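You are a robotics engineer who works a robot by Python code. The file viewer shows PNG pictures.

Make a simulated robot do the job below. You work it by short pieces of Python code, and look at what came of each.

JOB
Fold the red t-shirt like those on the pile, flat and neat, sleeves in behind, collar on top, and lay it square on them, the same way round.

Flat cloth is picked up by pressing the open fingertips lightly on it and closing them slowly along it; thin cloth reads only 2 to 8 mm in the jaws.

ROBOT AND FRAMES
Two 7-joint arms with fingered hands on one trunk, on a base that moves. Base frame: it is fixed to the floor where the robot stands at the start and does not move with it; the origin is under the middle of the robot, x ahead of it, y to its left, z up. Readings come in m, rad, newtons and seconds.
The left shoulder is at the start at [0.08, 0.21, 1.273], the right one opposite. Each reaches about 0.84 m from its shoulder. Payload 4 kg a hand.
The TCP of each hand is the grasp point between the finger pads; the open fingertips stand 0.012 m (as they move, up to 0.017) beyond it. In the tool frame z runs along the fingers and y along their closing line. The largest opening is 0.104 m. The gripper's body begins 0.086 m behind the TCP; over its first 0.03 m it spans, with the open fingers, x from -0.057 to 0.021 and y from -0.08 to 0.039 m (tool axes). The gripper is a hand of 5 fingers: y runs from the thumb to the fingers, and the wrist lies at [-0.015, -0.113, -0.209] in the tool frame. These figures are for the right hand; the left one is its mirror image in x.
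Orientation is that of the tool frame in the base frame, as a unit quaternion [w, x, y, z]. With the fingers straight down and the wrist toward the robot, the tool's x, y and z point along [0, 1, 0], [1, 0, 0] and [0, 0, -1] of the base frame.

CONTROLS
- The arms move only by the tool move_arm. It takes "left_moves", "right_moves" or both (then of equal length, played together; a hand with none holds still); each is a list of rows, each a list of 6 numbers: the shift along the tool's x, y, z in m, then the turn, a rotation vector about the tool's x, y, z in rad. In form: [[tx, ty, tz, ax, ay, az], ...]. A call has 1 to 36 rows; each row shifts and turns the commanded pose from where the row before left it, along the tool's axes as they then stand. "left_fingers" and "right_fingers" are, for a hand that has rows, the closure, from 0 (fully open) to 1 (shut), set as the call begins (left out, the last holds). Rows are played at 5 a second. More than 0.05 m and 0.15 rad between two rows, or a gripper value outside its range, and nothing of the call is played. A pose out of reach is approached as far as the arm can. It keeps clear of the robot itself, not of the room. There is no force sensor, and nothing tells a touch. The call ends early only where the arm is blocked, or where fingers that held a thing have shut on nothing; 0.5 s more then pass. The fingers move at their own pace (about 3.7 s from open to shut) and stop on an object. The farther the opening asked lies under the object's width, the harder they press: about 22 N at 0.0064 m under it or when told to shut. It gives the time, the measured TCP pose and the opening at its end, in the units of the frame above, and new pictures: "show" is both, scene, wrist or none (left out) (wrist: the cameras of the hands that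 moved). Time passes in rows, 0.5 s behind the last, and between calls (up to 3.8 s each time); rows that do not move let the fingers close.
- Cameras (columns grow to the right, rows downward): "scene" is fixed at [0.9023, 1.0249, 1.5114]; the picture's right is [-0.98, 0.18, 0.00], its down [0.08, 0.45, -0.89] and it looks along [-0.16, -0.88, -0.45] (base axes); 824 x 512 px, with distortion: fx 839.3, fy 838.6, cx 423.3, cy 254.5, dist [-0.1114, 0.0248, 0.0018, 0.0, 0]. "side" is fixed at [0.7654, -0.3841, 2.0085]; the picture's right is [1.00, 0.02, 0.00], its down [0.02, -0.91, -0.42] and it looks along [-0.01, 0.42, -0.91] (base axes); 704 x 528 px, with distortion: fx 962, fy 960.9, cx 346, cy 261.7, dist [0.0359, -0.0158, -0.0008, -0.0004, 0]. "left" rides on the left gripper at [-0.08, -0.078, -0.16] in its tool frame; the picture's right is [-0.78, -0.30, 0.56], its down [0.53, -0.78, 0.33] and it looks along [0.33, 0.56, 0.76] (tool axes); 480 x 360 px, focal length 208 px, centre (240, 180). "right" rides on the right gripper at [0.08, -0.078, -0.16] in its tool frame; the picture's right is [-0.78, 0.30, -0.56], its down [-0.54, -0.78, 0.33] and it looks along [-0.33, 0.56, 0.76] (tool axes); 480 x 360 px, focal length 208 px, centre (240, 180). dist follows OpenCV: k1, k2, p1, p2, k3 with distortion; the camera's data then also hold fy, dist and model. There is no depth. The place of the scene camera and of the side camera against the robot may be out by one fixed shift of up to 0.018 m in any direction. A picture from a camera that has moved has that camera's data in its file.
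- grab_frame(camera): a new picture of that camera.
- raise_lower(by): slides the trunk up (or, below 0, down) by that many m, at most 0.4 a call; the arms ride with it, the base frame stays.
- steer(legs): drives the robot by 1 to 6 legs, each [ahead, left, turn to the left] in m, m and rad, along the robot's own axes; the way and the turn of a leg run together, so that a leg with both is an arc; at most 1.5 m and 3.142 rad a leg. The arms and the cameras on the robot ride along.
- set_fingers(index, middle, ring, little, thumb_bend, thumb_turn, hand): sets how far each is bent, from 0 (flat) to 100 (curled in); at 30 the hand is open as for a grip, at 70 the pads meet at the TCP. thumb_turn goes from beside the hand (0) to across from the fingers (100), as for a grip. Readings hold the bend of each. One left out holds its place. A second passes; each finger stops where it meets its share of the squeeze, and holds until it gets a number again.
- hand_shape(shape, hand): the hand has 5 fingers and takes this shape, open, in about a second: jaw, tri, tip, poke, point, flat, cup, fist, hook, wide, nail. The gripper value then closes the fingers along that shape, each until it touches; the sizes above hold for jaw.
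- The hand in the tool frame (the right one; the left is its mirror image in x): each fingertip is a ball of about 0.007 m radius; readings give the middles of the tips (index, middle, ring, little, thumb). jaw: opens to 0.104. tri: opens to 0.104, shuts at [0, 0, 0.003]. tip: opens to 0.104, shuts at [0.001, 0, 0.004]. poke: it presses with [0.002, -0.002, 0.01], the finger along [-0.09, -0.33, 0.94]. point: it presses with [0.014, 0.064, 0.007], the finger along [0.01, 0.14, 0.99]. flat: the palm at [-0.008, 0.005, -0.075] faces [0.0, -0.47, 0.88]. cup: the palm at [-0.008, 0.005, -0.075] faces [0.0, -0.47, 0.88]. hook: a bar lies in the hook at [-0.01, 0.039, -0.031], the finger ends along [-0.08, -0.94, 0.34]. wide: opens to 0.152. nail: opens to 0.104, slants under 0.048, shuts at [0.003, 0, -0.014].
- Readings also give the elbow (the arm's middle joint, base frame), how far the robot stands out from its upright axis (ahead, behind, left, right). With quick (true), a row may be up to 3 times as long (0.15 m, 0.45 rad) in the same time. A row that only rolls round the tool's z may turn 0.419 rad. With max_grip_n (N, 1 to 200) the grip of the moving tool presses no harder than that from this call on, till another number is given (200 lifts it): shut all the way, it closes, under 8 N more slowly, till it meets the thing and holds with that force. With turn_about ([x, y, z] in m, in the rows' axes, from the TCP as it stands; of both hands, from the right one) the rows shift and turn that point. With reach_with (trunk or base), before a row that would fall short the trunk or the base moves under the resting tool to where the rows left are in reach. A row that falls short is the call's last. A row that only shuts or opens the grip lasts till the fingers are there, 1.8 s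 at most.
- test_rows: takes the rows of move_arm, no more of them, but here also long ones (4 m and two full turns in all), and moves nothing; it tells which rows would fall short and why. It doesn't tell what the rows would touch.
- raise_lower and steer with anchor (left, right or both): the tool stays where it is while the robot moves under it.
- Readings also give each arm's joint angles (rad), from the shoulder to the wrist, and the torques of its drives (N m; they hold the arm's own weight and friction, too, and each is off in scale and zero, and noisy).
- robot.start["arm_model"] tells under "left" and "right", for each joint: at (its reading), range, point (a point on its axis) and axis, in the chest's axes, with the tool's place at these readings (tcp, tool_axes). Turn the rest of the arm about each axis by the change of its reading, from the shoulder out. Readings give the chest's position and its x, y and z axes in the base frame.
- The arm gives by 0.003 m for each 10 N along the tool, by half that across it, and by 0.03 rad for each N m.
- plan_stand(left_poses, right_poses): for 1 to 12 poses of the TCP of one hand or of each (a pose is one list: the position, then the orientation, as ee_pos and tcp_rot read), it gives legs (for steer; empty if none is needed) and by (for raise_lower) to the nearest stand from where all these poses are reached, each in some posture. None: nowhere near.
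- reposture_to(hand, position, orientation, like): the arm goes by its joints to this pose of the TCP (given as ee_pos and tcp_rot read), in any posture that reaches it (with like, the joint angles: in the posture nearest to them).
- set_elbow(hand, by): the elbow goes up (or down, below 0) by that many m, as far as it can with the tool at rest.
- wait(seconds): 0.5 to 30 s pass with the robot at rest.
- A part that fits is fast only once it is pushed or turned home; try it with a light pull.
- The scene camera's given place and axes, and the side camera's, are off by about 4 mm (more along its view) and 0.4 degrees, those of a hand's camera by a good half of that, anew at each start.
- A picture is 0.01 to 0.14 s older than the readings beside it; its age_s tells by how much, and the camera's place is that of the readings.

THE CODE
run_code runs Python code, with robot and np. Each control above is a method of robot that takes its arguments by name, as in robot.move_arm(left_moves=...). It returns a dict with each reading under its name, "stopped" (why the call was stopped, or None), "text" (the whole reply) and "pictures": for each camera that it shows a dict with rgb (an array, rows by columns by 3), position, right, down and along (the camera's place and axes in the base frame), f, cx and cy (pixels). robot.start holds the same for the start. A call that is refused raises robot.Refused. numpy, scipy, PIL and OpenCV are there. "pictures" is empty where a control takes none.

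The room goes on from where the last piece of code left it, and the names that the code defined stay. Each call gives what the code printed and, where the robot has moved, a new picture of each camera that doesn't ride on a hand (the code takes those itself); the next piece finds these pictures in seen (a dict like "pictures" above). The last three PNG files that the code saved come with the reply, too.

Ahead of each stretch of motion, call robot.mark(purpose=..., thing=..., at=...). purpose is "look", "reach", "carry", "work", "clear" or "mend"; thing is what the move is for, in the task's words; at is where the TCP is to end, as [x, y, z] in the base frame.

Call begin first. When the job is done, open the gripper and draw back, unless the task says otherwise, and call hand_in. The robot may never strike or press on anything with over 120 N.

Request:
begin()

```text
The code runs in /workdir/runs/start0.
time_s: 0.0
left_ee_pos: [0.5023, 0.1745, 1.0791]
left_tcp_rot: [-0.001, 0.707, 0.707, 0.001]
left_finger_gap: 0.1037
left_shape: jaw
left_bend: [30.0, 30.0, 30.0, 30.0, 30.0, 97.0]
left_fingertips: [[-0.0064, 0.0579, 0.0025], [0.011, 0.0585, 0.0037], [0.0274, 0.0594, -0.0002], [0.0436, 0.0566, -0.0192], [-0.0003, -0.0595, 0.0023]]
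left_joint angles: [-0.836, 0.979, 1.004, 1.937, -0.665, -1.717, -0.581]
left_joint torques: [0.31, 6.73, -2.87, 2.37, 0.42, 0.54, -0.02]
left_elbow: [0.231, 0.018, 1.097]
right_ee_pos: [0.467, -0.1601, 1.0784]
right_tcp_rot: [-0.002, 0.707, 0.707, 0.001]
right_finger_gap: 0.1037
right_shape: jaw
right_bend: [30.0, 30.0, 30.0, 30.0, 30.0, 97.0]
right_fingertips: [[0.0058, 0.0581, 0.003], [-0.0117, 0.0597, 0.0036], [-0.0277, 0.0595, 0.0002], [-0.0432, 0.0573, -0.0188], [-0.0003, -0.0587, 0.0021]]
right_joint angles: [0.812, 1.15, -1.222, 2.065, 0.752, -1.709, 0.932]
right_joint torques: [-0.19, 8.87, 3.83, 1.04, -0.64, 0.68, -0.06]
right_elbow: [0.253, -0.42, 1.144]
trunk travel left (down, up): [-0.648, 0.192]
robot x, y, heading: [-0.0038, 0.0026, -0.003]
stands out: [0.58, 0.27, 0.3, 0.49]
chest position: [0.0032, -0.0011, 1.273]
chest axes: [[1.0, 0.0, -0.0025], [0.0, 1.0, 0.0008], [0.0025, -0.0008, 1.0]]
at 0 s; pictures: scene, side
```

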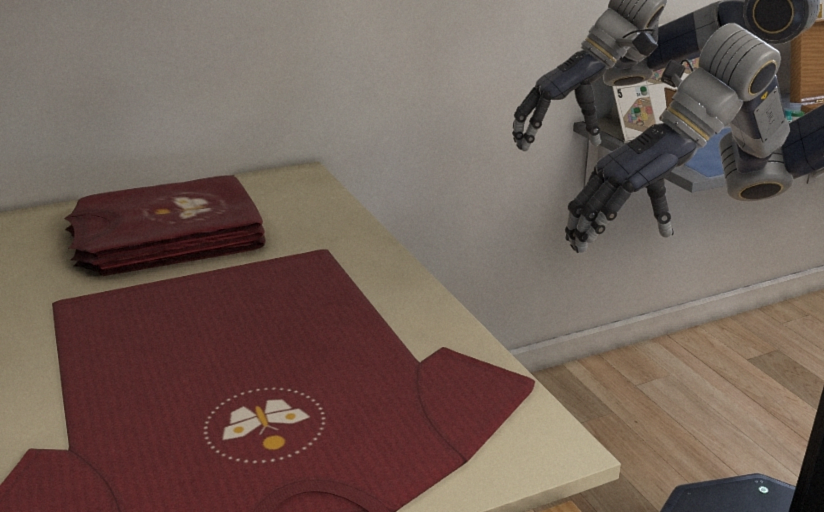

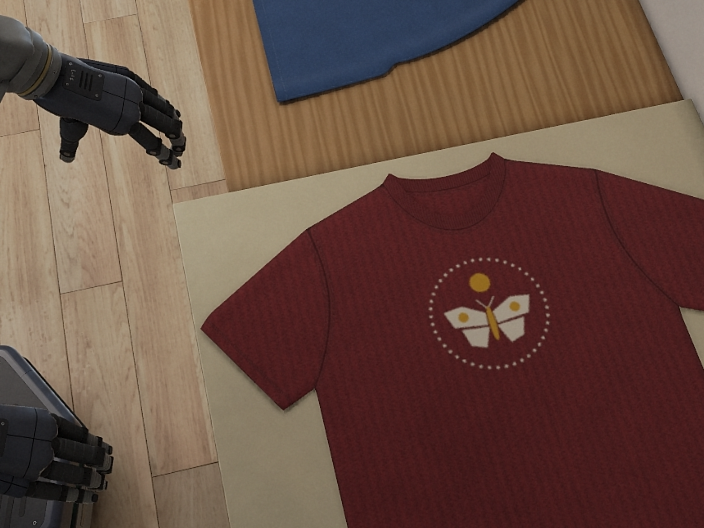

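```python
import numpy as np, cv2, json
from PIL import Image
print(robot.start.keys())
for k,v in robot.start.items():
    if k not in('pictures',): print(k, v if k!='text' else '')
for c,p in robot.start['pictures'].items():
    print(c,{k:(v if k!='rgb' else v.shape) for k,v in p.items()})
P={}
for c in ['scene','side','left','right']:
    r=robot.grab_frame(camera=c)
    P[c]=r['pictures'][c]
    print(c,{k:(v if k!='rgb' else v.shape) for k,v in P[c].items()})
Image.fromarray(P['left']['rgb']).resize((960,720),Image.LANCZOS).save('l.png')
Image.fromarray(P['right']['rgb']).resize((960,720),Image.LANCZOS).save('r.png')
Image.fromarray(P['scene']['rgb']).resize((1648,1024),Image.LANCZOS).save('s.png')
```

```text
dict_keys(['stopped', 'text', 'time_s', 'left_ee_pos', 'left_tcp_rot', 'left_finger_gap', 'left_shape', 'left_bend', 'left_fingertips', 'left_joint angles', 'left_joint torques', 'left_elbow', 'right_ee_pos', 'right_tcp_rot', 'right_finger_gap', 'right_shape', 'right_bend', 'right_fingertips', 'right_joint angles', 'right_joint torques', 'right_elbow', 'trunk travel left (down, up)', 'robot x, y, heading', 'stands out', 'chest position', 'chest axes', 'pictures', 'arm_model'])
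stopped None
text 
time_s 0.0
left_ee_pos [0.5023, 0.1745, 1.0791]
left_tcp_rot [-0.001, 0.707, 0.707, 0.001]
left_finger_gap 0.1037
left_shape jaw
left_bend [30.0, 30.0, 30.0, 30.0, 30.0, 97.0]
left_fingertips [[-0.0064, 0.0579, 0.0025], [0.011, 0.0585, 0.0037], [0.0274, 0.0594, -0.0002], [0.0436, 0.0566, -0.0192], [-0.0003, -0.0595, 0.0023]]
left_joint angles [-0.836, 0.979, 1.004, 1.937, -0.665, -1.717, -0.581]
left_joint torques [0.31, 6.73, -2.87, 2.37, 0.42, 0.54, -0.02]
left_elbow [0.231, 0.018, 1.097]
right_ee_pos [0.467, -0.1601, 1.0784]
right_tcp_rot [-0.002, 0.707, 0.707, 0.001]
right_finger_gap 0.1037
right_shape jaw
right_bend [30.0, 30.0, 30.0, 30.0, 30.0, 97.0]
right_fingertips [[0.0058, 0.0581, 0.003], [-0.0117, 0.0597, 0.0036], [-0.0277, 0.0595, 0.0002], [-0.0432, 0.0573, -0.0188], [-0.0003, -0.0587, 0.0021]]
right_joint angles [0.812, 1.15, -1.222, 2.065, 0.752, -1.709, 0.932]
right_joint torques [-0.19, 8.87, 3.83, 1.04, -0.64, 0.68, -0.06]
right_elbow [0.253, -0.42, 1.144]
trunk travel left (down, up) [-0.648, 0.192]
robot x, y, heading [-0.0038, 0.0026, -0.003]
stands out [0.58, 0.27, 0.3, 0.49]
chest position [0.0032, -0.0011, 1.273]
chest axes [[1.0, 0.0, -0.0025], [0.0, 1.0, 0.0008], [0.0025, -0.0008, 1.0]]
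arm_model {'left': {'at': [-0.83531, 0.97983, 1.00287, 1.93819, -0.6641, -1.71758, -0.58137], 'range': [[-1.8675, 1.8675], [-1.15192, 2.16421], [-2.56563, 2.56563], [0.03491, 2.56563], [-2.86234, 2.86234], [-2.00713, 2.00713], [-3.00197, 3.00197]], 'point': [[0.0766, 0.2111, 0.0701], [0.0768, 0.2111, 0.0001], [0.127, 0.1556, -0.0499], [0.2278, 0.0193, -0.1754], [0.2661, 0.0804, -0.109], [0.3823, 0.191, 0.0171], [0.4247, 0.1911, -0.0386]], 'axis': [[-0.0025, 0.0008, 1.0], [-0.7415, -0.671, -0.0013], [-0.5586, 0.6162, 0.5553], [-0.0854, -0.7086, 0.7004], [-0.5694, -0.5422, -0.6179], [0.4368, -0.8363, 0.3313], [-0.6057, -0.0011, 0.7957]], 'slides': [False, False, False, False, False, False, False], 'tcp': [0.4968, 0.1763, -0.1916], 'tool_axes': [[0.0003, 1.0, 0.0016], [1.0, -0.0003, 0.0049], [0.0049, 0.0016, -1.0]]}, 'right': {'at': [0.8121, 1.14982, -1.2226, 2.06455, 0.75154, -1.70938, 0.93253], 'range': [[-1.8675, 1.8675], [-1.15192, 2.16421], [-2.56563, 2.56563], [0.03491, 2.56563], [-2.86234, 2.86234], [-2.00713, 2.00713], [-3.00197, 3.00197]], 'point': [[0.0766, -0.2089, 0.0705], [0.0768, -0.2089, 0.0005], [0.1334, -0.2686, -0.0361], [0.2499, -0.4187, -0.1277], [0.2686, -0.3359, -0.0786], [0.3474, -0.1738, 0.0169], [0.3897, -0.1736, -0.0388]], 'axis': [[0.0025, -0.0008, -1.0], [-0.7257, -0.688, -0.0013], [0.629, -0.6627, -0.4064], [0.0145, -0.5128, 0.8584], [0.3863, 0.7947, 0.4682], [0.6402, -0.5965, 0.4841], [0.6042, 0.0018, -0.7968]], 'slides': [False, False, False, False, False, False, False], 'tcp': [0.4615, -0.1583, -0.1919], 'tool_axes': [[-0.0004, 1.0, 0.002], [1.0, 0.0004, 0.003], [0.003, 0.002, -1.0]]}}
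scene {'position': array([0.9023, 1.0249, 1.5114]), 'right': array([-0.984 ,  0.1784,  0.    ]), 'down': array([ 0.0807,  0.4451, -0.8918]), 'along': array([-0.1591, -0.8775, -0.4524]), 'f': 839.3, 'cx': 423.3, 'cy': 254.5, 'fy': 838.6, 'dist': array([-0.1114,  0.0248,  0.0018,  0.    ,  0.    ]), 'model': 'radial', 'age_s': 0.015, 'rgb': (512, 824, 3)}
right {'position': array([ 0.3893, -0.0798,  1.2401]), 'right': array([ 0.2974, -0.7785,  0.5527]), 'down': array([-0.7777, -0.5334, -0.3328]), 'along': array([ 0.5539, -0.3308, -0.7641]), 'f': 208.3, 'cx': 240.0, 'cy': 180.0, 'age_s': 0.026, 'rgb': (360, 480, 3)}
left {'position': array([0.4237, 0.0938, 1.238 ]), 'right': array([-0.2969, -0.7736, -0.5597]), 'down': array([-0.7766,  0.5367, -0.3298]), 'along': array([ 0.5555,  0.3368, -0.7603]), 'f': 208.3, 'cx': 240.0, 'cy': 180.0, 'age_s': 0.021, 'rgb': (360, 480, 3)}
side {'position': array([ 0.7654, -0.3841,  2.0085]), 'right': array([0.9997, 0.0248, 0.    ]), 'down': array([ 0.0225, -0.9092, -0.4157]), 'along': array([-0.0103,  0.4155, -0.9095]), 'f': 962.0, 'cx': 346.0, 'cy': 261.7, 'fy': 960.9, 'dist': array([ 0.0359, -0.0158, -0.0008, -0.0004,  0.    ]), 'model': 'radial', 'age_s': 0.026, 'rgb': (528, 704, 3)}
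scene {'position': array([0.9023, 1.0249, 1.5114]), 'right': array([-0.984 ,  0.1784,  0.    ]), 'down': array([ 0.0807,  0.4451, -0.8918]), 'along': array([-0.1591, -0.8775, -0.4524]), 'f': 839.3, 'cx': 423.3, 'cy': 254.5, 'fy': 838.6, 'dist': array([-0.1114,  0.0248,  0.0018,  0.    ,  0.    ]), 'model': 'radial', 'age_s': 0.015, 'rgb': (512, 824, 3)}
side {'position': array([ 0.7654, -0.3841,  2.0085]), 'right': array([0.9997, 0.0248, 0.    ]), 'down': array([ 0.0225, -0.9092, -0.4157]), 'along': array([-0.0103,  0.4155, -0.9095]), 'f': 962.0, 'cx': 346.0, 'cy': 261.7, 'fy': 960.9, 'dist': array([ 0.0359, -0.0158, -0.0008, -0.0004,  0.    ]), 'model': 'radial', 'age_s': 0.026, 'rgb': (528, 704, 3)}
left {'position': array([0.4237, 0.0938, 1.238 ]), 'right': array([-0.2969, -0.7736, -0.5597]), 'down': array([-0.7766,  0.5367, -0.3298]), 'along': array([ 0.5555,  0.3368, -0.7603]), 'f': 208.3, 'cx': 240.0, 'cy': 180.0, 'age_s': 0.021, 'rgb': (360, 480, 3)}
right {'position': array([ 0.3893, -0.0798,  1.2401]), 'right': array([ 0.2974, -0.7785,  0.5527]), 'down': array([-0.7777, -0.5334, -0.3328]), 'along': array([ 0.5539, -0.3308, -0.7641]), 'f': 208.3, 'cx': 240.0, 'cy': 180.0, 'age_s': 0.026, 'rgb': (360, 480, 3)}
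at 0 s; pictures: l.png, r.png, s.png
```

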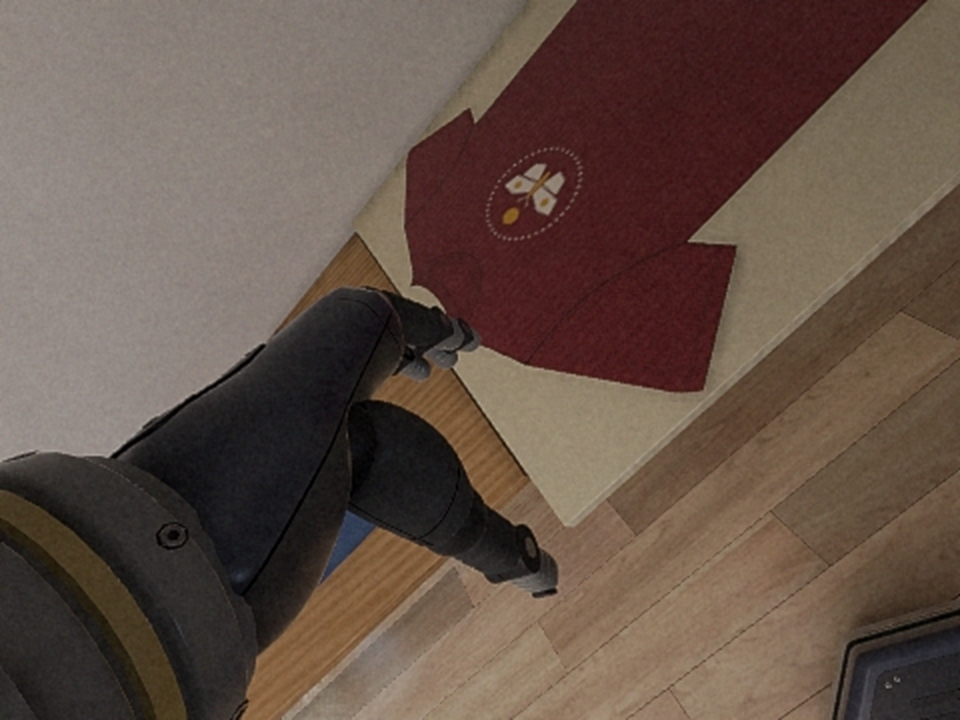

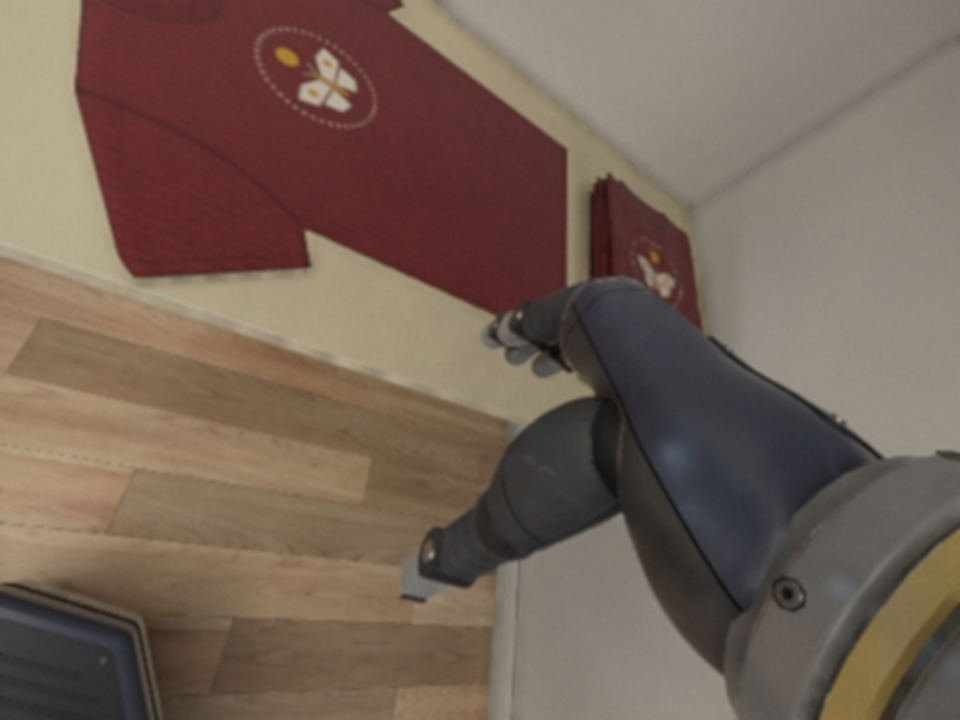

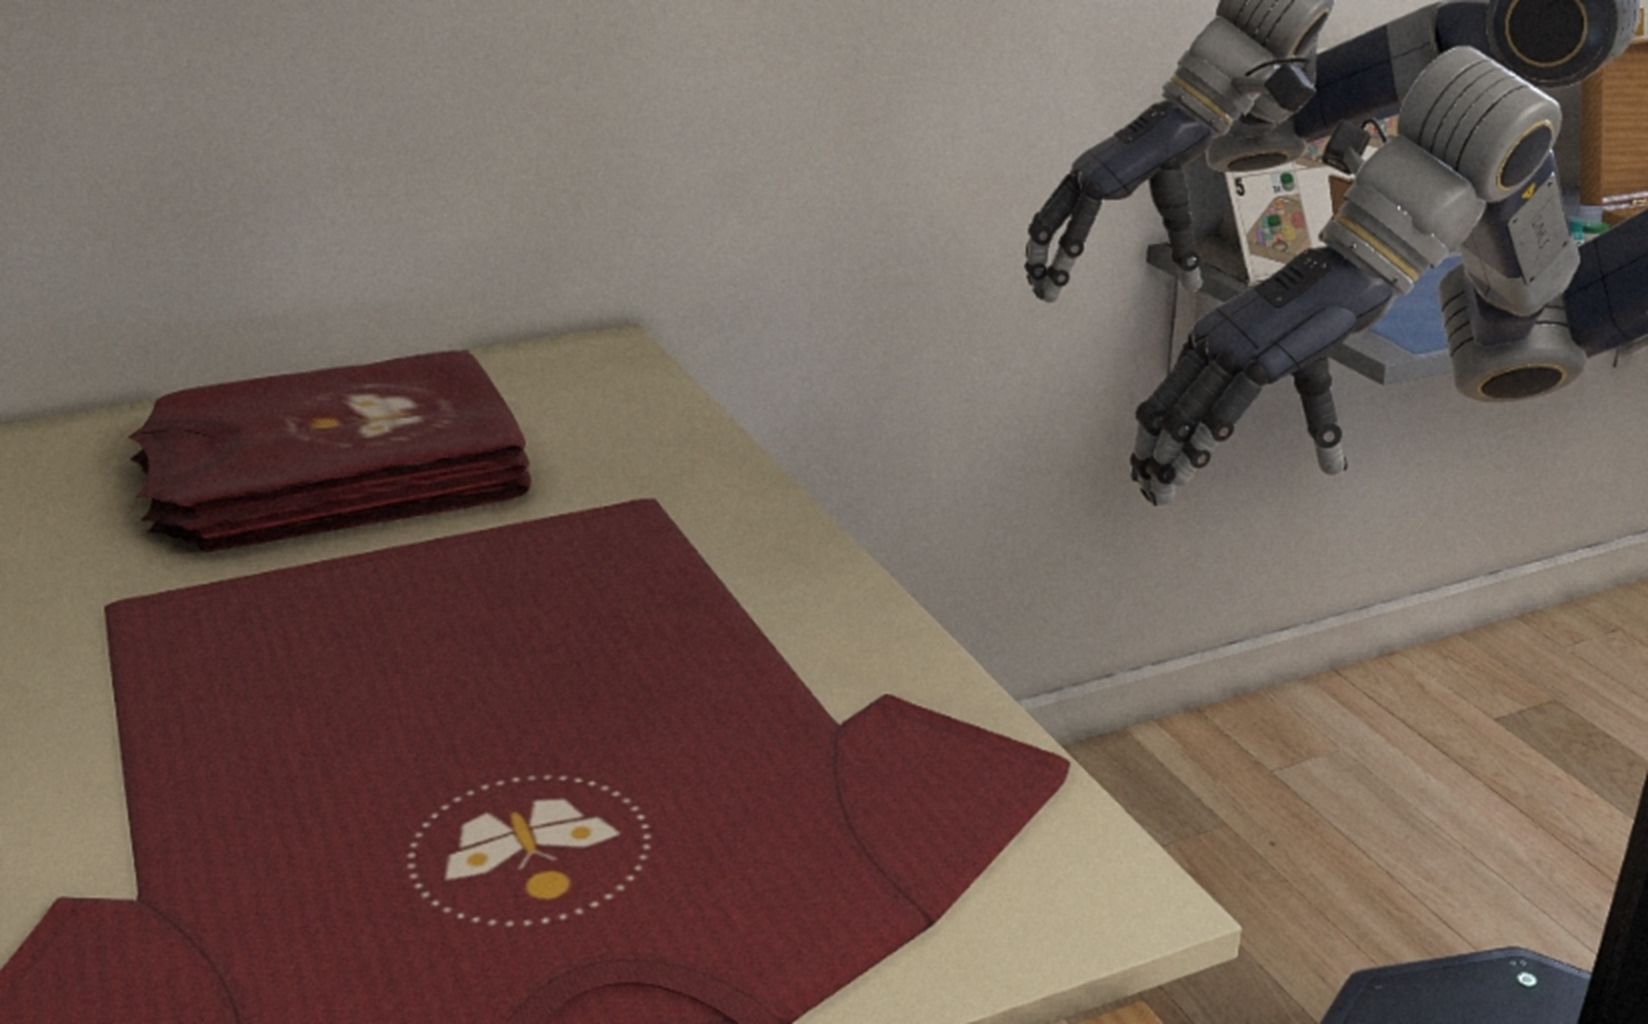

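```python
from scipy.spatial.transform import Rotation as Rot
from scipy.optimize import least_squares
def camK(p):
    return np.array([[p['f'],0,p['cx']],[0,p.get('fy',p['f']),p['cy']],[0,0,1.]]), np.array(p.get('dist',np.zeros(5)),float)
def camR(p):
    R=np.stack([p['right'],p['down'],p['along']],1).astype(float)
    u,s,vt=np.linalg.svd(R); return u@vt
def ray(p,uv):
    K,d=camK(p)
    n=cv2.undistortPoints(np.array(uv,float).reshape(-1,1,2),K,d).reshape(-1,2)
    v=np.c_[n,np.ones(len(n))]@camR(p).T
    return v/np.linalg.norm(v,axis=1,keepdims=True)
def onz(p,uv,z):
    v=ray(p,uv); o=np.array(p['position'],float)
    return o+v*((z-o[2])/v[:,2:3])
def proj(p,X):
    X=np.array(X,float).reshape(-1,3)
    K,d=camK(p); Xc=(X-p['position'])@camR(p)
    uv,_=cv2.projectPoints(Xc,np.zeros(3),np.zeros(3),K,d)
    return uv.reshape(-1,2)
def tri(obs):
    A=np.zeros((3,3));b=np.zeros(3)
    for p,uv in obs:
        v=ray(p,uv)[0];M=np.eye(3)-np.outer(v,v);A+=M;b+=M@p['position']
    X=np.linalg.solve(A,b)
    return X,[np.round(proj(p,X)[0]-uv,1) for p,uv in obs]
pts={'sun':dict(scene=(273.7,442.5),side=(479.5,282.5),left=(255.5,108),right=(143.5,28.3)),
'tcorner':dict(scene=(620,465),side=(173,204),left=(285,262)),
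'sl_top':dict(scene=(534.5,381),side=(201,328),left=(352,195),right=(67,138)),
'sl_bot':dict(scene=(443.5,347),side=(284,409),left=(368,122.5),right=(155.5,133)),
'pit':dict(scene=(419.5,362),side=(316,387),left=(344,120.5),right=(152.5,115)),
'sh':dict(scene=(466,461),side=(308,229),left=(263,182),right=(38.5,45)),
}
for n,o in pts.items():
    print(n,*tri([(P[c],uv) for c,uv in o.items()]))
    print('   fixed',*tri([(P[c],uv) for c,uv in o.items() if c in('scene','side')]))
    if 'right' in o: print('   hands',*tri([(P[c],uv) for c,uv in o.items() if c in('left','right')]))
Image.fromarray(P['side']['rgb']).resize((1408,1056),Image.LANCZOS).save('sd.png')
im=P['scene']['rgb'][160:290,50:290].astype(float)
Image.fromarray(np.clip((im/255)**0.6*255,0,255).astype(np.uint8)).resize((1440,780),Image.LANCZOS).save('pile.png')
```

```text
sun [0.93768793 0.1495914  0.80118598] [array([2.9, 1.4]), array([ 1.9, -5.9]), array([ 0.4, -1.7]), array([1.1, 2.7])]
   fixed [0.93843855 0.14231165 0.79758725] [array([2.4, 0. ]), array([2.3, 0.1])]
   hands [0.93106937 0.15231126 0.80705933] [array([-0.5, -1. ]), array([-0.8,  1. ])]
tcorner [0.5050446  0.25889541 0.79140306] [array([ 1.9, -0.3]), array([ 2. , -1.4]), array([ 1.4, -0.3])]
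   fixed [0.50422498 0.25666711 0.78956931] [array([ 1.7, -0.4]), array([1.5, 0.5])]
sl_top [0.56290691 0.0742717  0.80018393] [array([2.4, 0.4]), array([ 2.5, -6. ]), array([ 0.9, -1.7]), array([2.9, 3.3])]
   fixed [0.56165628 0.06662109 0.79585466] [array([ 1.4, -0.3]), array([1.5, 0.4])]
   hands [0.55936475 0.07744497 0.81116705] [array([-0.4, -0.9]), array([-0.9,  0.7])]
sl_bot [ 0.67851585 -0.03448878  0.8009154 ] [array([0.1, 1.3]), array([ 1.5, -6.6]), array([ 1.7, -1.8]), array([1.3, 2.4])]
   fixed [ 0.67693551 -0.04246887  0.79794205] [array([ 0.1, -0. ]), array([0.1, 0. ])]
   hands [ 0.6769391  -0.02938376  0.80509571] [array([-0.4, -0.9]), array([-0.6,  0.6])]
pit [ 0.71905694 -0.00448741  0.79800886] [array([1.6, 1.4]), array([ 1.8, -5.5]), array([ 1. , -1.8]), array([1.4, 2.2])]
   fixed [ 0.71854804 -0.01158114  0.79594758] [array([ 1.1, -0.1]), array([1.2, 0.2])]
   hands [ 7.15387523e-01 -4.82580598e-05  8.03373482e-01] [array([-0.4, -0.9]), array([-0.6,  0.6])]
sh [0.69892834 0.22564893 0.80058114] [array([2.8, 0.3]), array([ 1.5, -5.5]), array([ 1. , -1.5]), array([2.2, 3. ])]
   fixed [0.69887289 0.21894975 0.79571127] [array([ 1.5, -0.2]), array([1.4, 0.3])]
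   hands [0.69617353 0.22823646 0.80527296] [array([-0.3, -0.7]), array([-0.8,  0.6])]
at 0 s; pictures: sd.png, pile.png
```

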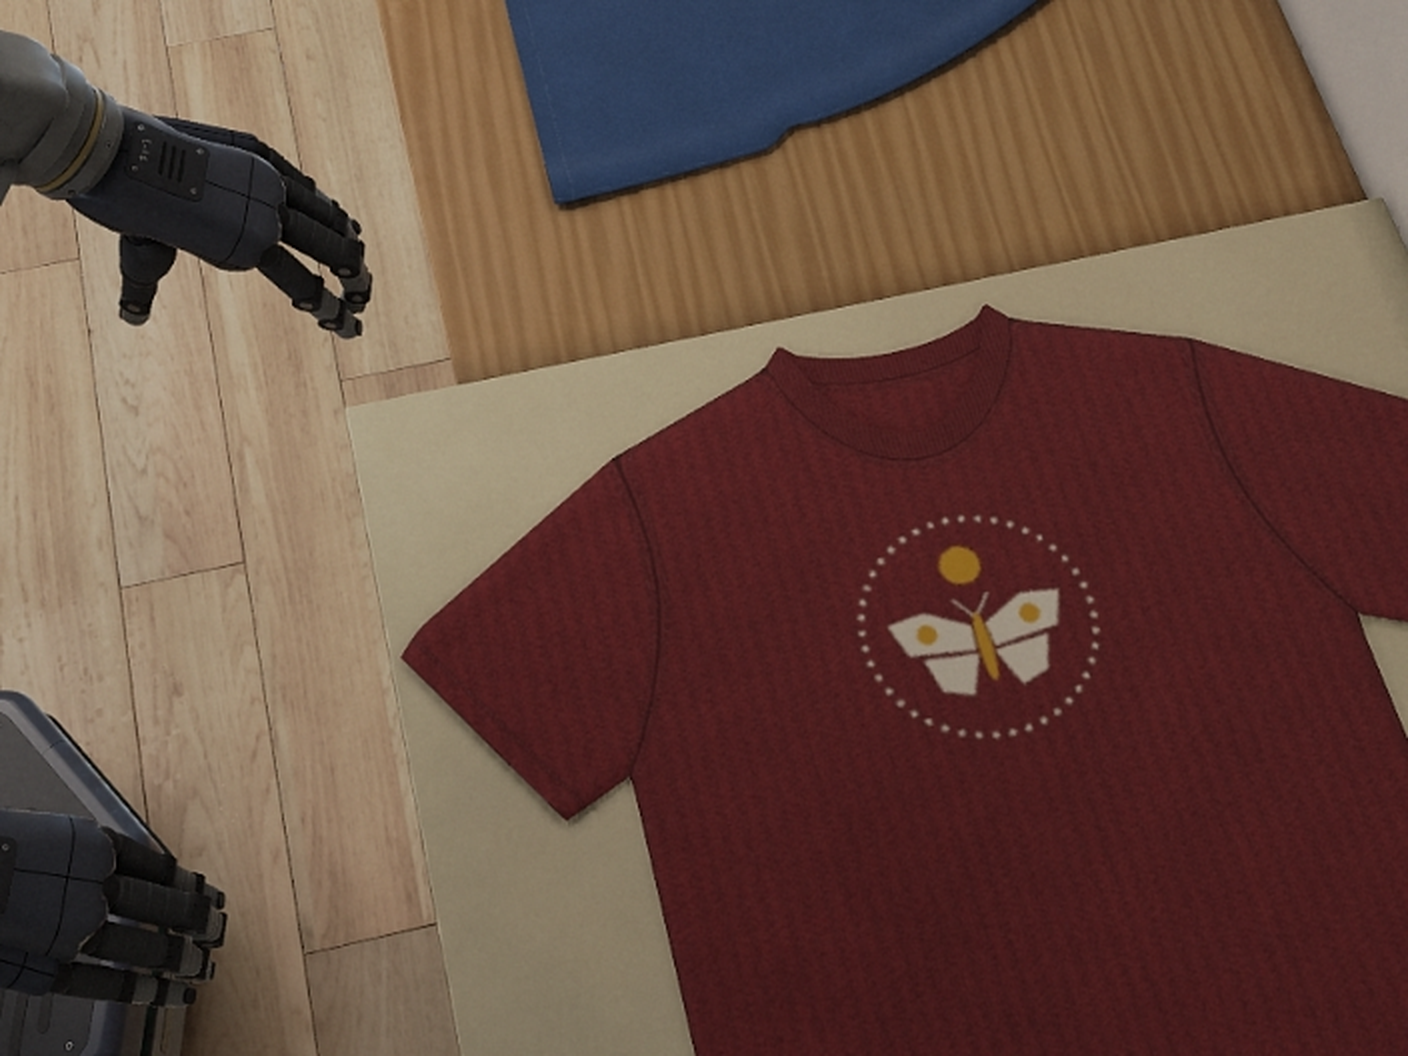

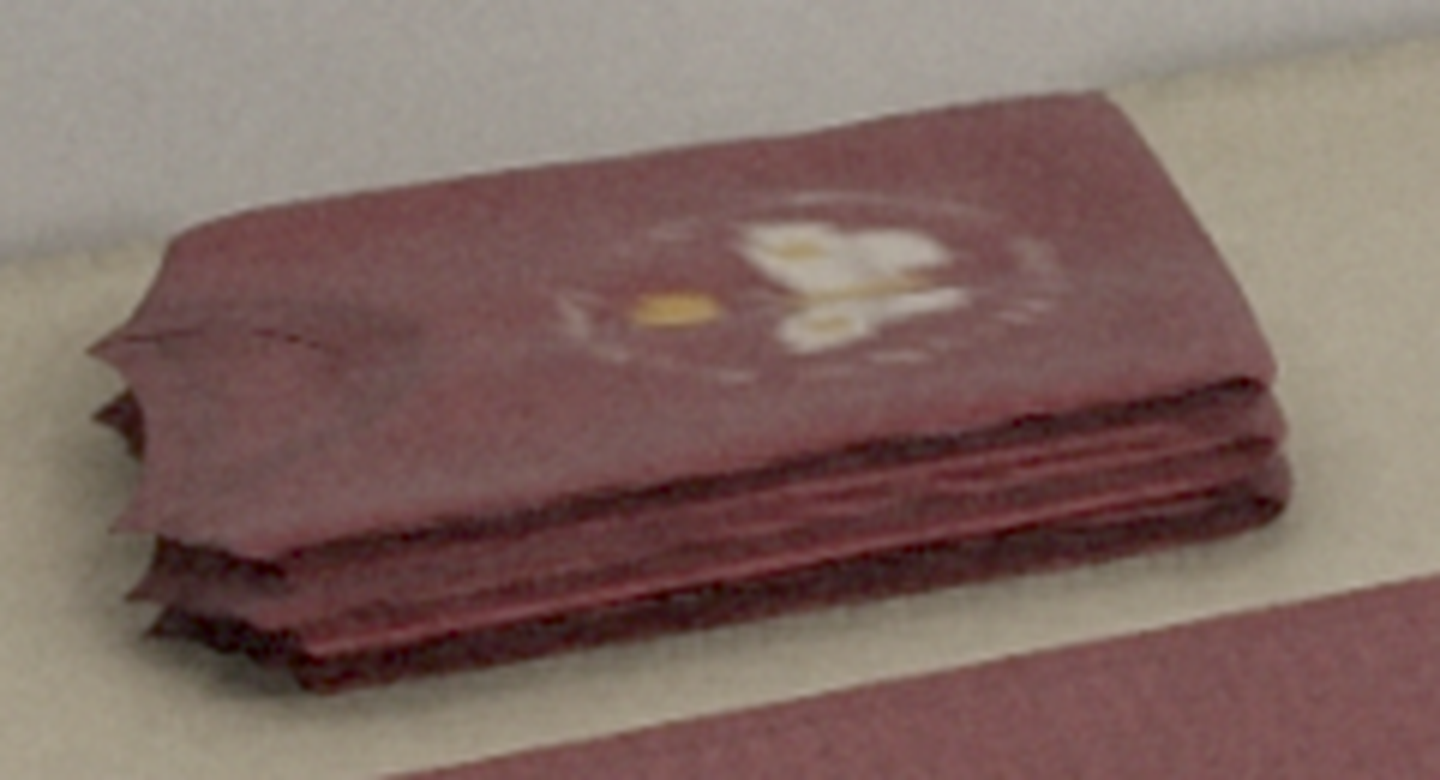

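```python
def qR(q): return Rot.from_quat([q[1],q[2],q[3],q[0]]).as_matrix()
S=robot.start
def tips(r,h):
    return np.array(r[h+'_ee_pos'])+np.array(r[h+'_fingertips'])@qR(r[h+'_tcp_rot']).T
def crop(p,c,half,sc,marks=(),gam=0.6):
    x0,y0=int(c[0]-half),int(c[1]-half)
    im=cv2.copyMakeBorder(p['rgb'],200,200,200,200,cv2.BORDER_CONSTANT)[y0+200:y0+200+2*half,x0+200:x0+200+2*half]
    im=np.clip((im/255.)**gam*255,0,255).astype(np.uint8)
    im=cv2.resize(im,None,fx=sc,fy=sc,interpolation=cv2.INTER_CUBIC)
    for m in marks:
        cv2.drawMarker(im,(int((m[0]-x0+.5)*sc),int((m[1]-y0+.5)*sc)),(0,255,0),cv2.MARKER_CROSS,12,1)
    cv2.putText(im,f'{x0},{y0} x{sc}',(3,14),0,0.5,(255,255,0),1)
    return im
ims=[]
for c,h in[('scene','left'),('scene','right'),('side','left'),('side','right')]:
    uv=proj(P[c],tips(S,h)); print(c,h,uv.round(1).tolist())
    ims.append(crop(P[c],uv[[0,4]].mean(0),70,5,uv))
Image.fromarray(np.vstack([np.hstack(ims[:2]),np.hstack(ims[2:])])).save('tips.png')
def topdown(p,z,xr=(0.4,1.45),yr=(-0.95,0.45),res=0.001,grid=True,gam=0.7):
    # picture up = +x, picture left = +y
    xs=np.arange(xr[1],xr[0],-res); ys=np.arange(yr[1],yr[0],-res)
    X,Y=np.meshgrid(xs,ys,indexing='ij')
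    W=np.stack([X,Y,np.full_like(X,z)],-1).reshape(-1,3)
    Xc=(W-p['position'])@camR(p); K,d=camK(p)
    zz=np.maximum(Xc[:,2],1e-3); a=Xc[:,0]/zz;b=Xc[:,1]/zz;r2=a*a+b*b
    k=1+d[0]*r2+d[1]*r2*r2
    u=(a*k+2*d[2]*a*b+d[3]*(r2+2*a*a))*K[0,0]+K[0,2]; v=(b*k+d[2]*(r2+2*b*b)+2*d[3]*a*b)*K[1,1]+K[1,2]
    bad=(Xc[:,2]<0.01)|((r2>0.7)&(abs(d[0])>0)); u[bad]=-10
    im=cv2.remap(p['rgb'],u.reshape(X.shape).astype(np.float32),v.reshape(X.shape).astype(np.float32),cv2.INTER_CUBIC)
    im=np.clip((im/255.)**gam*255,0,255).astype(np.uint8)
    if grid:
        ov=im.copy()
        for x in np.arange(np.ceil(xr[0]*10)/10,xr[1],0.1):
            i=int(round((xr[1]-x)/res)); cv2.line(ov,(0,i),(im.shape[1],i),(0,255,255),1); cv2.putText(im,f'{x:.1f}',(2,i-2),0,0.45,(255,255,0),1);cv2.putText(ov,f'{x:.1f}',(2,i-2),0,0.45,(255,255,0),1)
        for y in np.arange(np.ceil(yr[0]*10)/10,yr[1],0.1):
            j=int(round((yr[1]-y)/res)); cv2.line(ov,(j,0),(j,im.shape[0]),(0,255,255),1); cv2.putText(im,f'{y:.1f}',(j+2,12),0,0.45,(255,255,0),1);cv2.putText(ov,f'{y:.1f}',(j+2,12),0,0.45,(255,255,0),1)
        im=cv2.addWeighted(im,0.7,ov,0.3,0)
    return im
Image.fromarray(topdown(P['scene'],0.797)).save('td_scene.png')
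Image.fromarray(topdown(P['right'],0.803)).save('td_right.png')
```

```text
scene left [[576.5, 236.9], [580.9, 244.1], [585.3, 247.2], [593.9, 238.2], [669.0, 231.6]]
scene right [[527.3, 146.9], [523.1, 143.7], [520.5, 138.4], [519.6, 123.8], [597.2, 141.0]]
side left [[175.0, 155.2], [177.2, 142.4], [178.8, 128.2], [175.0, 106.6], [70.7, 148.0]]
side right [[106.9, 438.3], [106.3, 456.2], [103.2, 472.0], [94.0, 484.2], [-14.1, 441.7]]
at 0 s; pictures: tips.png, td_scene.png, td_right.png
```

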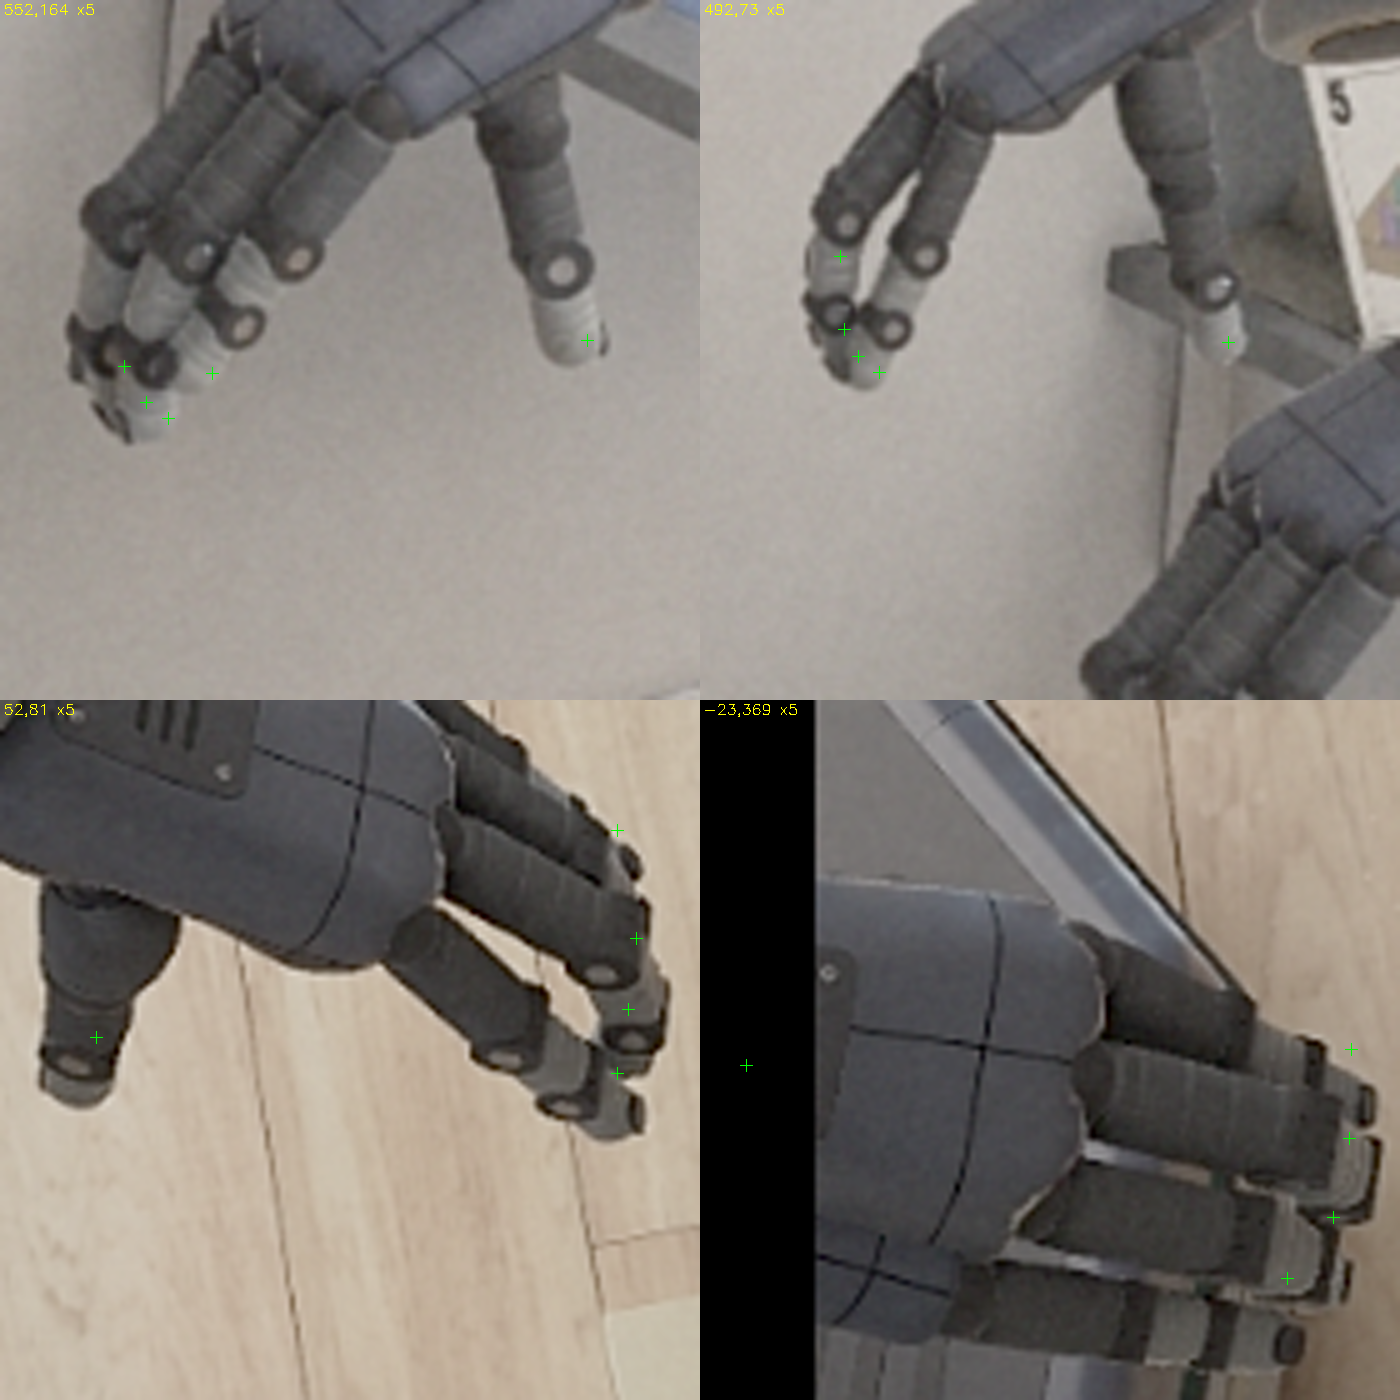

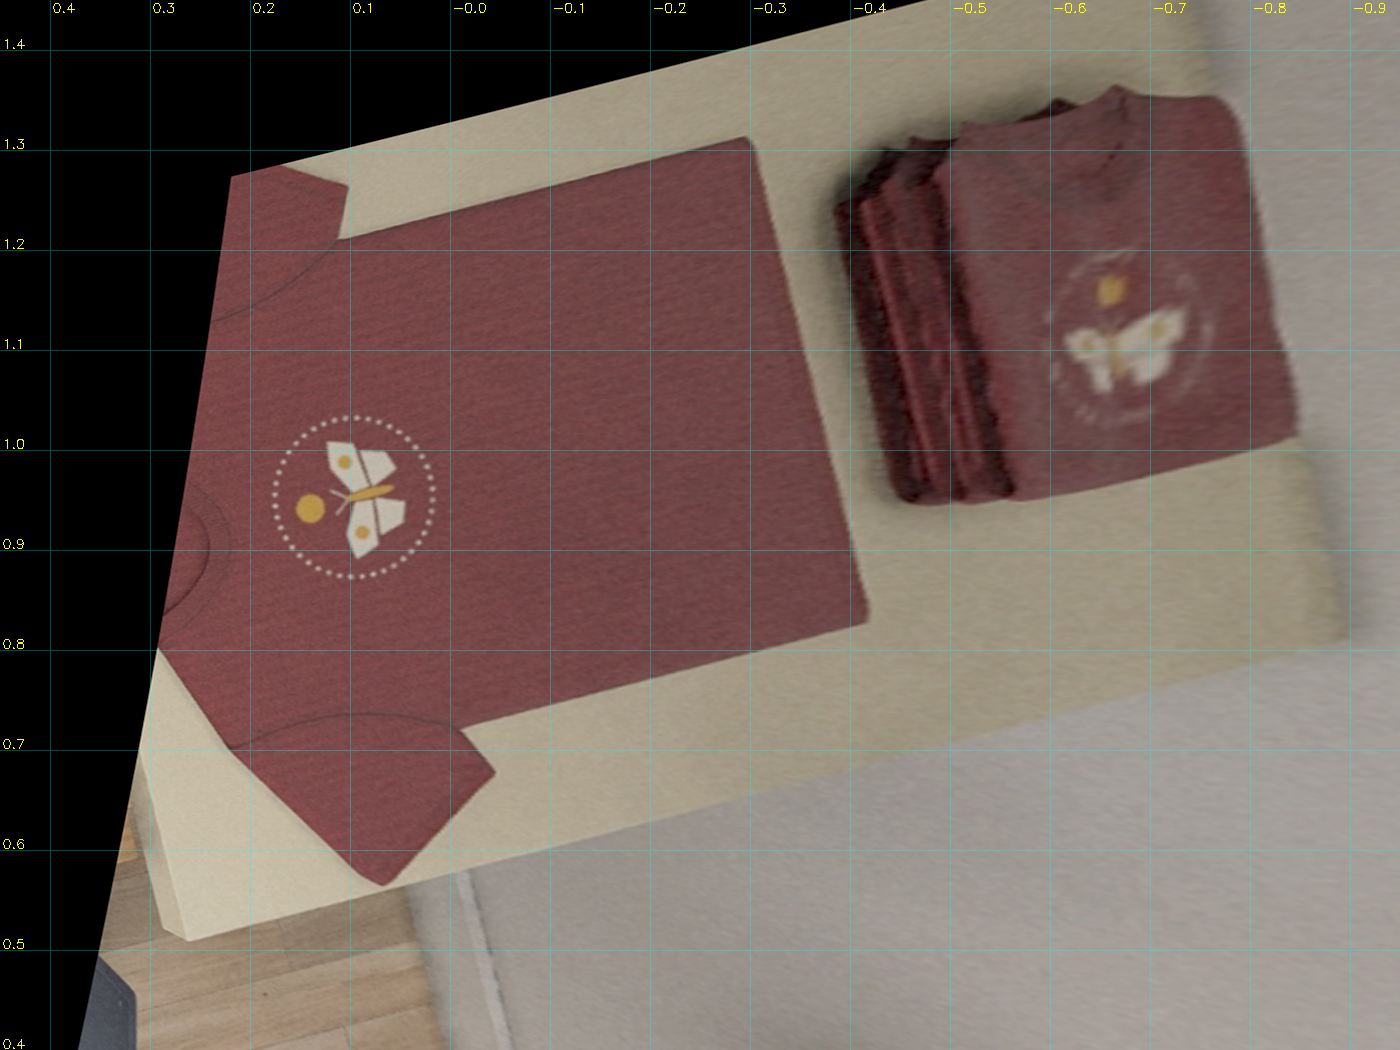

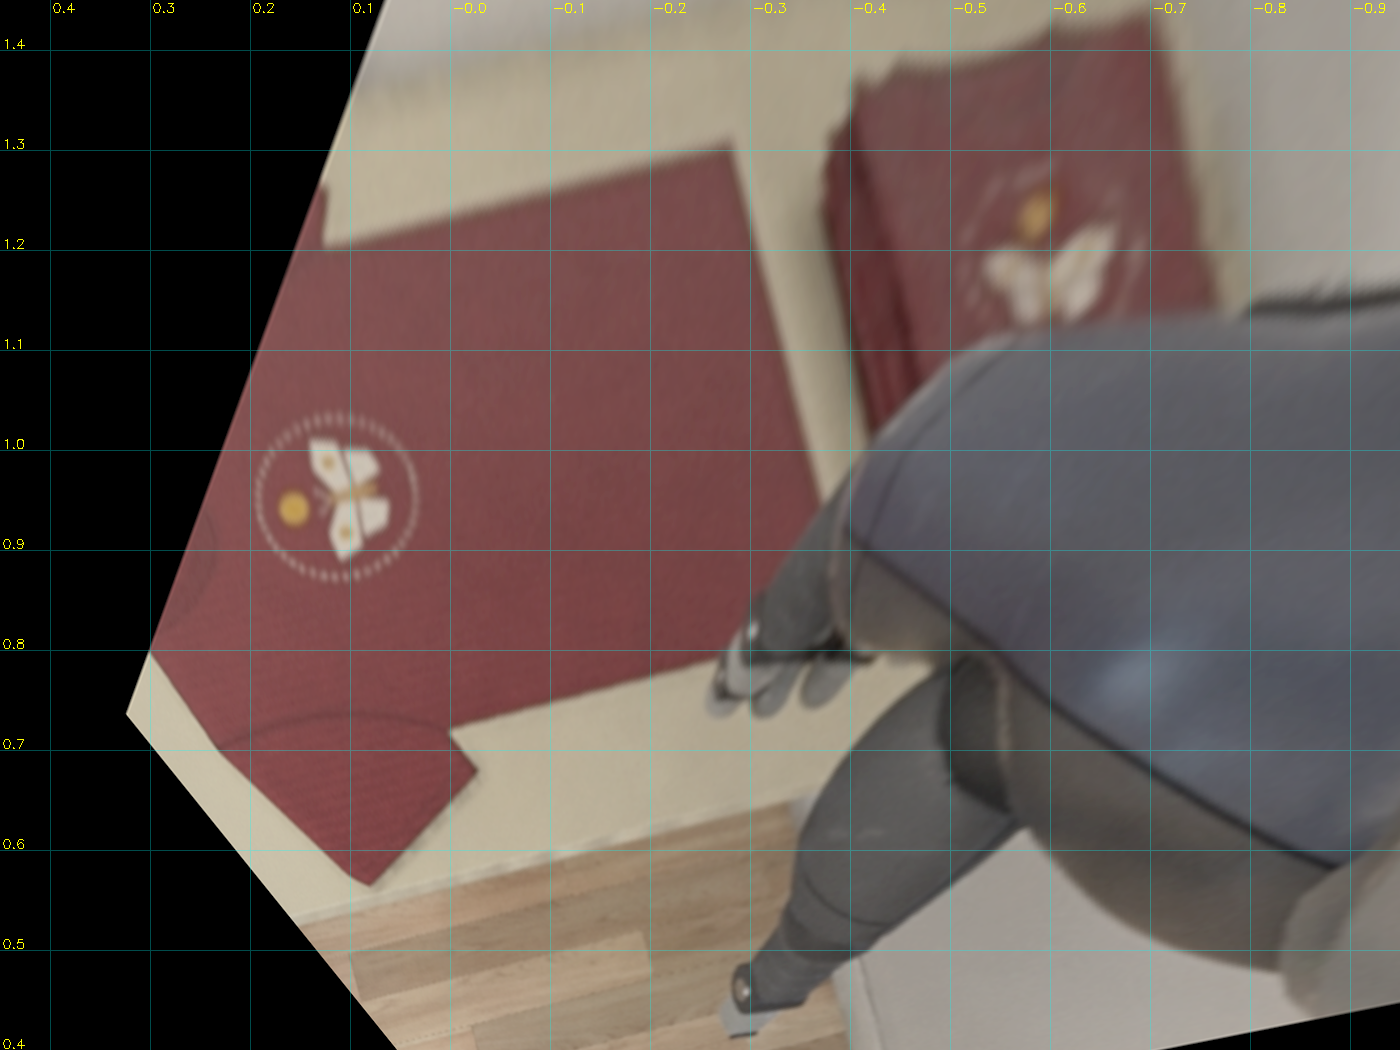

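```python
import copy
TL,TR=tips(S,'left'),tips(S,'right')
known=[('scene',TL[4],(665.1,231.1)),('scene',TR[4],(595.1,140.1)),('scene',TR[0],(525.1,146.1)),('scene',TL[2],(581.1,246.5)),
('side',TL[4],(66.9,156.1)),('side',TL[0],(172.1,163.1)),('side',TR[3],(91.5,497.1))]
# pixel coords read from 2x upscaled pictures -> subtract .25
obs={'sun':dict(scene=(273.5,442.2),side=(479.2,282.2),left=(255.2,107.8),right=(143.2,28.0)),
'sl_top':dict(scene=(534.5,381),side=(201,328),left=(352,195),right=(67,138)),
'sl_bot':dict(scene=(443.5,347),side=(284,409.5),left=(368,122.5),right=(155.5,133)),
'pit':dict(scene=(419.3,361.8),side=(315.8,387.3),left=(344,120.5),right=(152.5,115)),
'sh':dict(scene=(466,461),side=(308,229),left=(263,182),right=(38.5,45)),
'pit2':dict(scene=(69,449.5),side=(679,305.5),left=(237.3,62),right=(195.5,6)),
'hemfar':dict(scene=(52.5,302),right=(283.3,74.5)),
'w1':dict(scene=(290.3,416.2),side=(463.3,317.3),left=(272.7,101),right=(156.5,46.8)),
'w2':dict(scene=(238.5,429.7),side=(514.8,306.2),left=(262.2,92.3),right=(163,30.5)),
}
names=list(obs); cams=['scene','side','left','right']
def adj(p,dp,dr):
    q=dict(p); R=Rot.from_rotvec(dr).as_matrix()@camR(p)
    q['position']=np.array(p['position'])+dp; q['right'],q['down'],q['along']=R.T; return q
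def unpack(x):
    sh=x[:3]; C={}
    for i,c in enumerate(cams):
        d=x[3+6*i:9+6*i]; C[c]=adj(P[c],d[:3]+(sh if i<2 else 0),d[3:])
    return C,x[27],x[28:].reshape(-1,2)
def res(x):
    C,z,XY=unpack(x); r=[x[:3]/0.01]
    for i in range(4):
        d=x[3+6*i:9+6*i]; s=1 if i<2 else .55
        r+= [d[:3]/(0.003*s),d[3:]/(0.005*s)]
    for n,xy in zip(names,XY):
        for c,uv in obs[n].items(): r.append((proj(C[c],[*xy,z])[0]-uv)/0.6)
    for c,X,uv in known: r.append((proj(C[c],X)[0]-uv)/1.2)
    return np.concatenate(r)
x0=np.r_[np.zeros(27),0.8,np.array([onz(P['scene'],obs[n]['scene'],0.8)[0,:2] for n in names]).ravel()]
sol=least_squares(res,x0); C,zs,XY=unpack(sol.x)
cov=np.linalg.inv(sol.jac.T@sol.jac)
print('z',zs,np.sqrt(cov[27,27]),'cost',sol.cost, 'shift',sol.x[:3].round(4)); print(sol.x[3:27].reshape(4,6).round(4))
for n,xy in zip(names,XY): print(n,xy.round(4))
CAL={c:(sol.x[3+6*i:6+6*i]+(sol.x[:3] if i<2 else 0),sol.x[6+6*i:9+6*i]) for i,c in enumerate(cams)}
zt=zs-0.004
for n,c,uv,z in[('tc','scene',(620,465),zt),('tc','side',(173,204),zt),('tfar_r','scene',(320,163),zt),('tfar_l','side',(690,99),zt),('edge','side',(230,527),zt),('hemnear','scene',(328,249.5),zs),('col1','side',(389.5,173.5),zs),('col2','side',(493,152),zs),('sh2','side',(596,169.5),zs),('sl2top','left',(204,76),zs),('sl2bot','left',(235.5,54),zs),('sl2bot','scene',(29,448),zs)]:
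    print(n,c,onz(C[c],uv,z)[0].round(4))
```

```text
z 0.8015497278923055 0.0014868402811932149 cost 33.65542899917085 shift [-0.0042  0.0049 -0.0028]
[[-0.0013 -0.0013  0.0006 -0.0009  0.0012  0.0026]
 [ 0.0009  0.0017 -0.0008  0.0048 -0.0023 -0.005 ]
 [ 0.     -0.0002  0.0016 -0.0002 -0.0034 -0.0007]
 [-0.0001 -0.001  -0.0011 -0.0022  0.0028  0.0003]]
sun [0.9371 0.1523]
sl_top [0.5628 0.0777]
sl_bot [ 0.6777 -0.0315]
pit [ 0.7181 -0.0013]
sh [0.6991 0.2287]
pit2 [1.2035 0.1236]
hemfar [ 1.3072 -0.2829]
w1 [0.9134 0.1001]
w2 [0.9829 0.1176]
tc scene [0.5074 0.2685 0.7975]
tc side [0.5066 0.2663 0.7975]
tfar_r scene [ 0.8077 -0.8797  0.7975]
tfar_l side [1.2624 0.4597 0.7975]
edge side [ 0.6192 -0.1797  0.7975]
hemnear scene [ 0.8242 -0.4004  0.8015]
col1 side [0.8138 0.3206 0.8015]
col2 side [0.9642 0.3596 0.8015]
sh2 side [1.1109 0.3331 0.8015]
sl2top left [1.3045 0.2719 0.8015]
sl2bot left [1.2541 0.1161 0.8015]
sl2bot scene [1.2571 0.1135 0.8015]
at 0 s; pictures: none, as the robot has not moved
```

```python
TH=np.radians(14.4); O=np.array([0.507,0.267,0]); RT=Rot.from_euler('z',TH).as_matrix()
def T2B(p): return np.array(p,float)@RT.T+O
def B2T(p): return (np.array(p,float)-O)@RT
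def cal(p,c):
    if c in('scene','side'): return adj(p,*CAL[c])
    # hand cameras: keep the correction in the camera's own axes
    R0=camR(P[c]); R=camR(p); return adj(p,R@R0.T@CAL[c][0],R@R0.T@CAL[c][1])
def inT(p):
    q=dict(p); q['position']=B2T(p['position'])
    for k in('right','down','along'): q[k]=np.array(p[k])@RT
    return q
CT={c:inT(C[c]) for c in cams}
for n,xy in zip(names,XY): print(n,B2T([*xy,zs]).round(3))
for n,c,uv,z in[('tc','scene',(620,465),zt),('tfar_r','scene',(320,163),zt),('tfar_l','side',(690,99),zt),('edge','side',(230,527),zt),('hemnear','scene',(328,249.5),zs),('col1','side',(389.5,173.5),zs),('col2','side',(493,152),zs),('sh2','side',(596,169.5),zs),('sl2top','left',(204,76),zs),('sl2bot','scene',(29,448),zs)]:
    print(n,c,onz(CT[c],uv,z)[0].round(3))
X,e=tri([(CT['scene'],(162.2,211.3)),(CT['right'],(327.3,128.5))]); print('pile sun',X,e)
zp=X[2]
a=topdown(CT['scene'],zs,(-0.1,0.85),(-1.25,0.1)); b=topdown(CT['side'],zs,(-0.1,0.85),(-1.25,0.1))
m=(a.sum(2)<150)[...,None]
Image.fromarray(np.where(m,b,a)).save('td1.png')
Image.fromarray(np.hstack([topdown(CT['scene'],zp,(0.15,0.8),(-1.25,-0.7),0.0007),topdown(CT['right'],zp,(0.15,0.8),(-1.25,-0.7),0.0007)])).save('td2.png')
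Image.fromarray(topdown(CT['left'],zs,(-0.1,0.85),(-0.9,0.45))).save('td3.png')
```

```text
sun [ 0.388 -0.218  0.802]
sl_top [ 0.007 -0.197  0.802]
sl_bot [ 0.091 -0.332  0.802]
pit [ 0.138 -0.312  0.802]
sh [ 0.177 -0.085  0.802]
pit2 [ 0.639 -0.312  0.802]
hemfar [ 0.638 -0.732  0.802]
w1 [ 0.352 -0.263  0.802]
w2 [ 0.424 -0.263  0.802]
tc scene [0.001 0.001 0.798]
tfar_r scene [ 0.006 -1.185  0.798]
tfar_l side [ 0.78  -0.001  0.798]
edge side [-0.002 -0.461  0.798]
hemnear scene [ 0.141 -0.725  0.802]
col1 side [ 0.31  -0.024  0.802]
col2 side [ 0.466 -0.024  0.802]
sh2 side [ 0.601 -0.086  0.802]
sl2top left [ 0.774 -0.194  0.802]
sl2bot scene [ 0.688 -0.335  0.802]
pile sun [ 0.41319527 -0.93331526  0.84862265] [array([-0.2, -0.5]), array([-0.2,  0.1])]
at 0 s; pictures: td1.png, td2.png, td3.png
```

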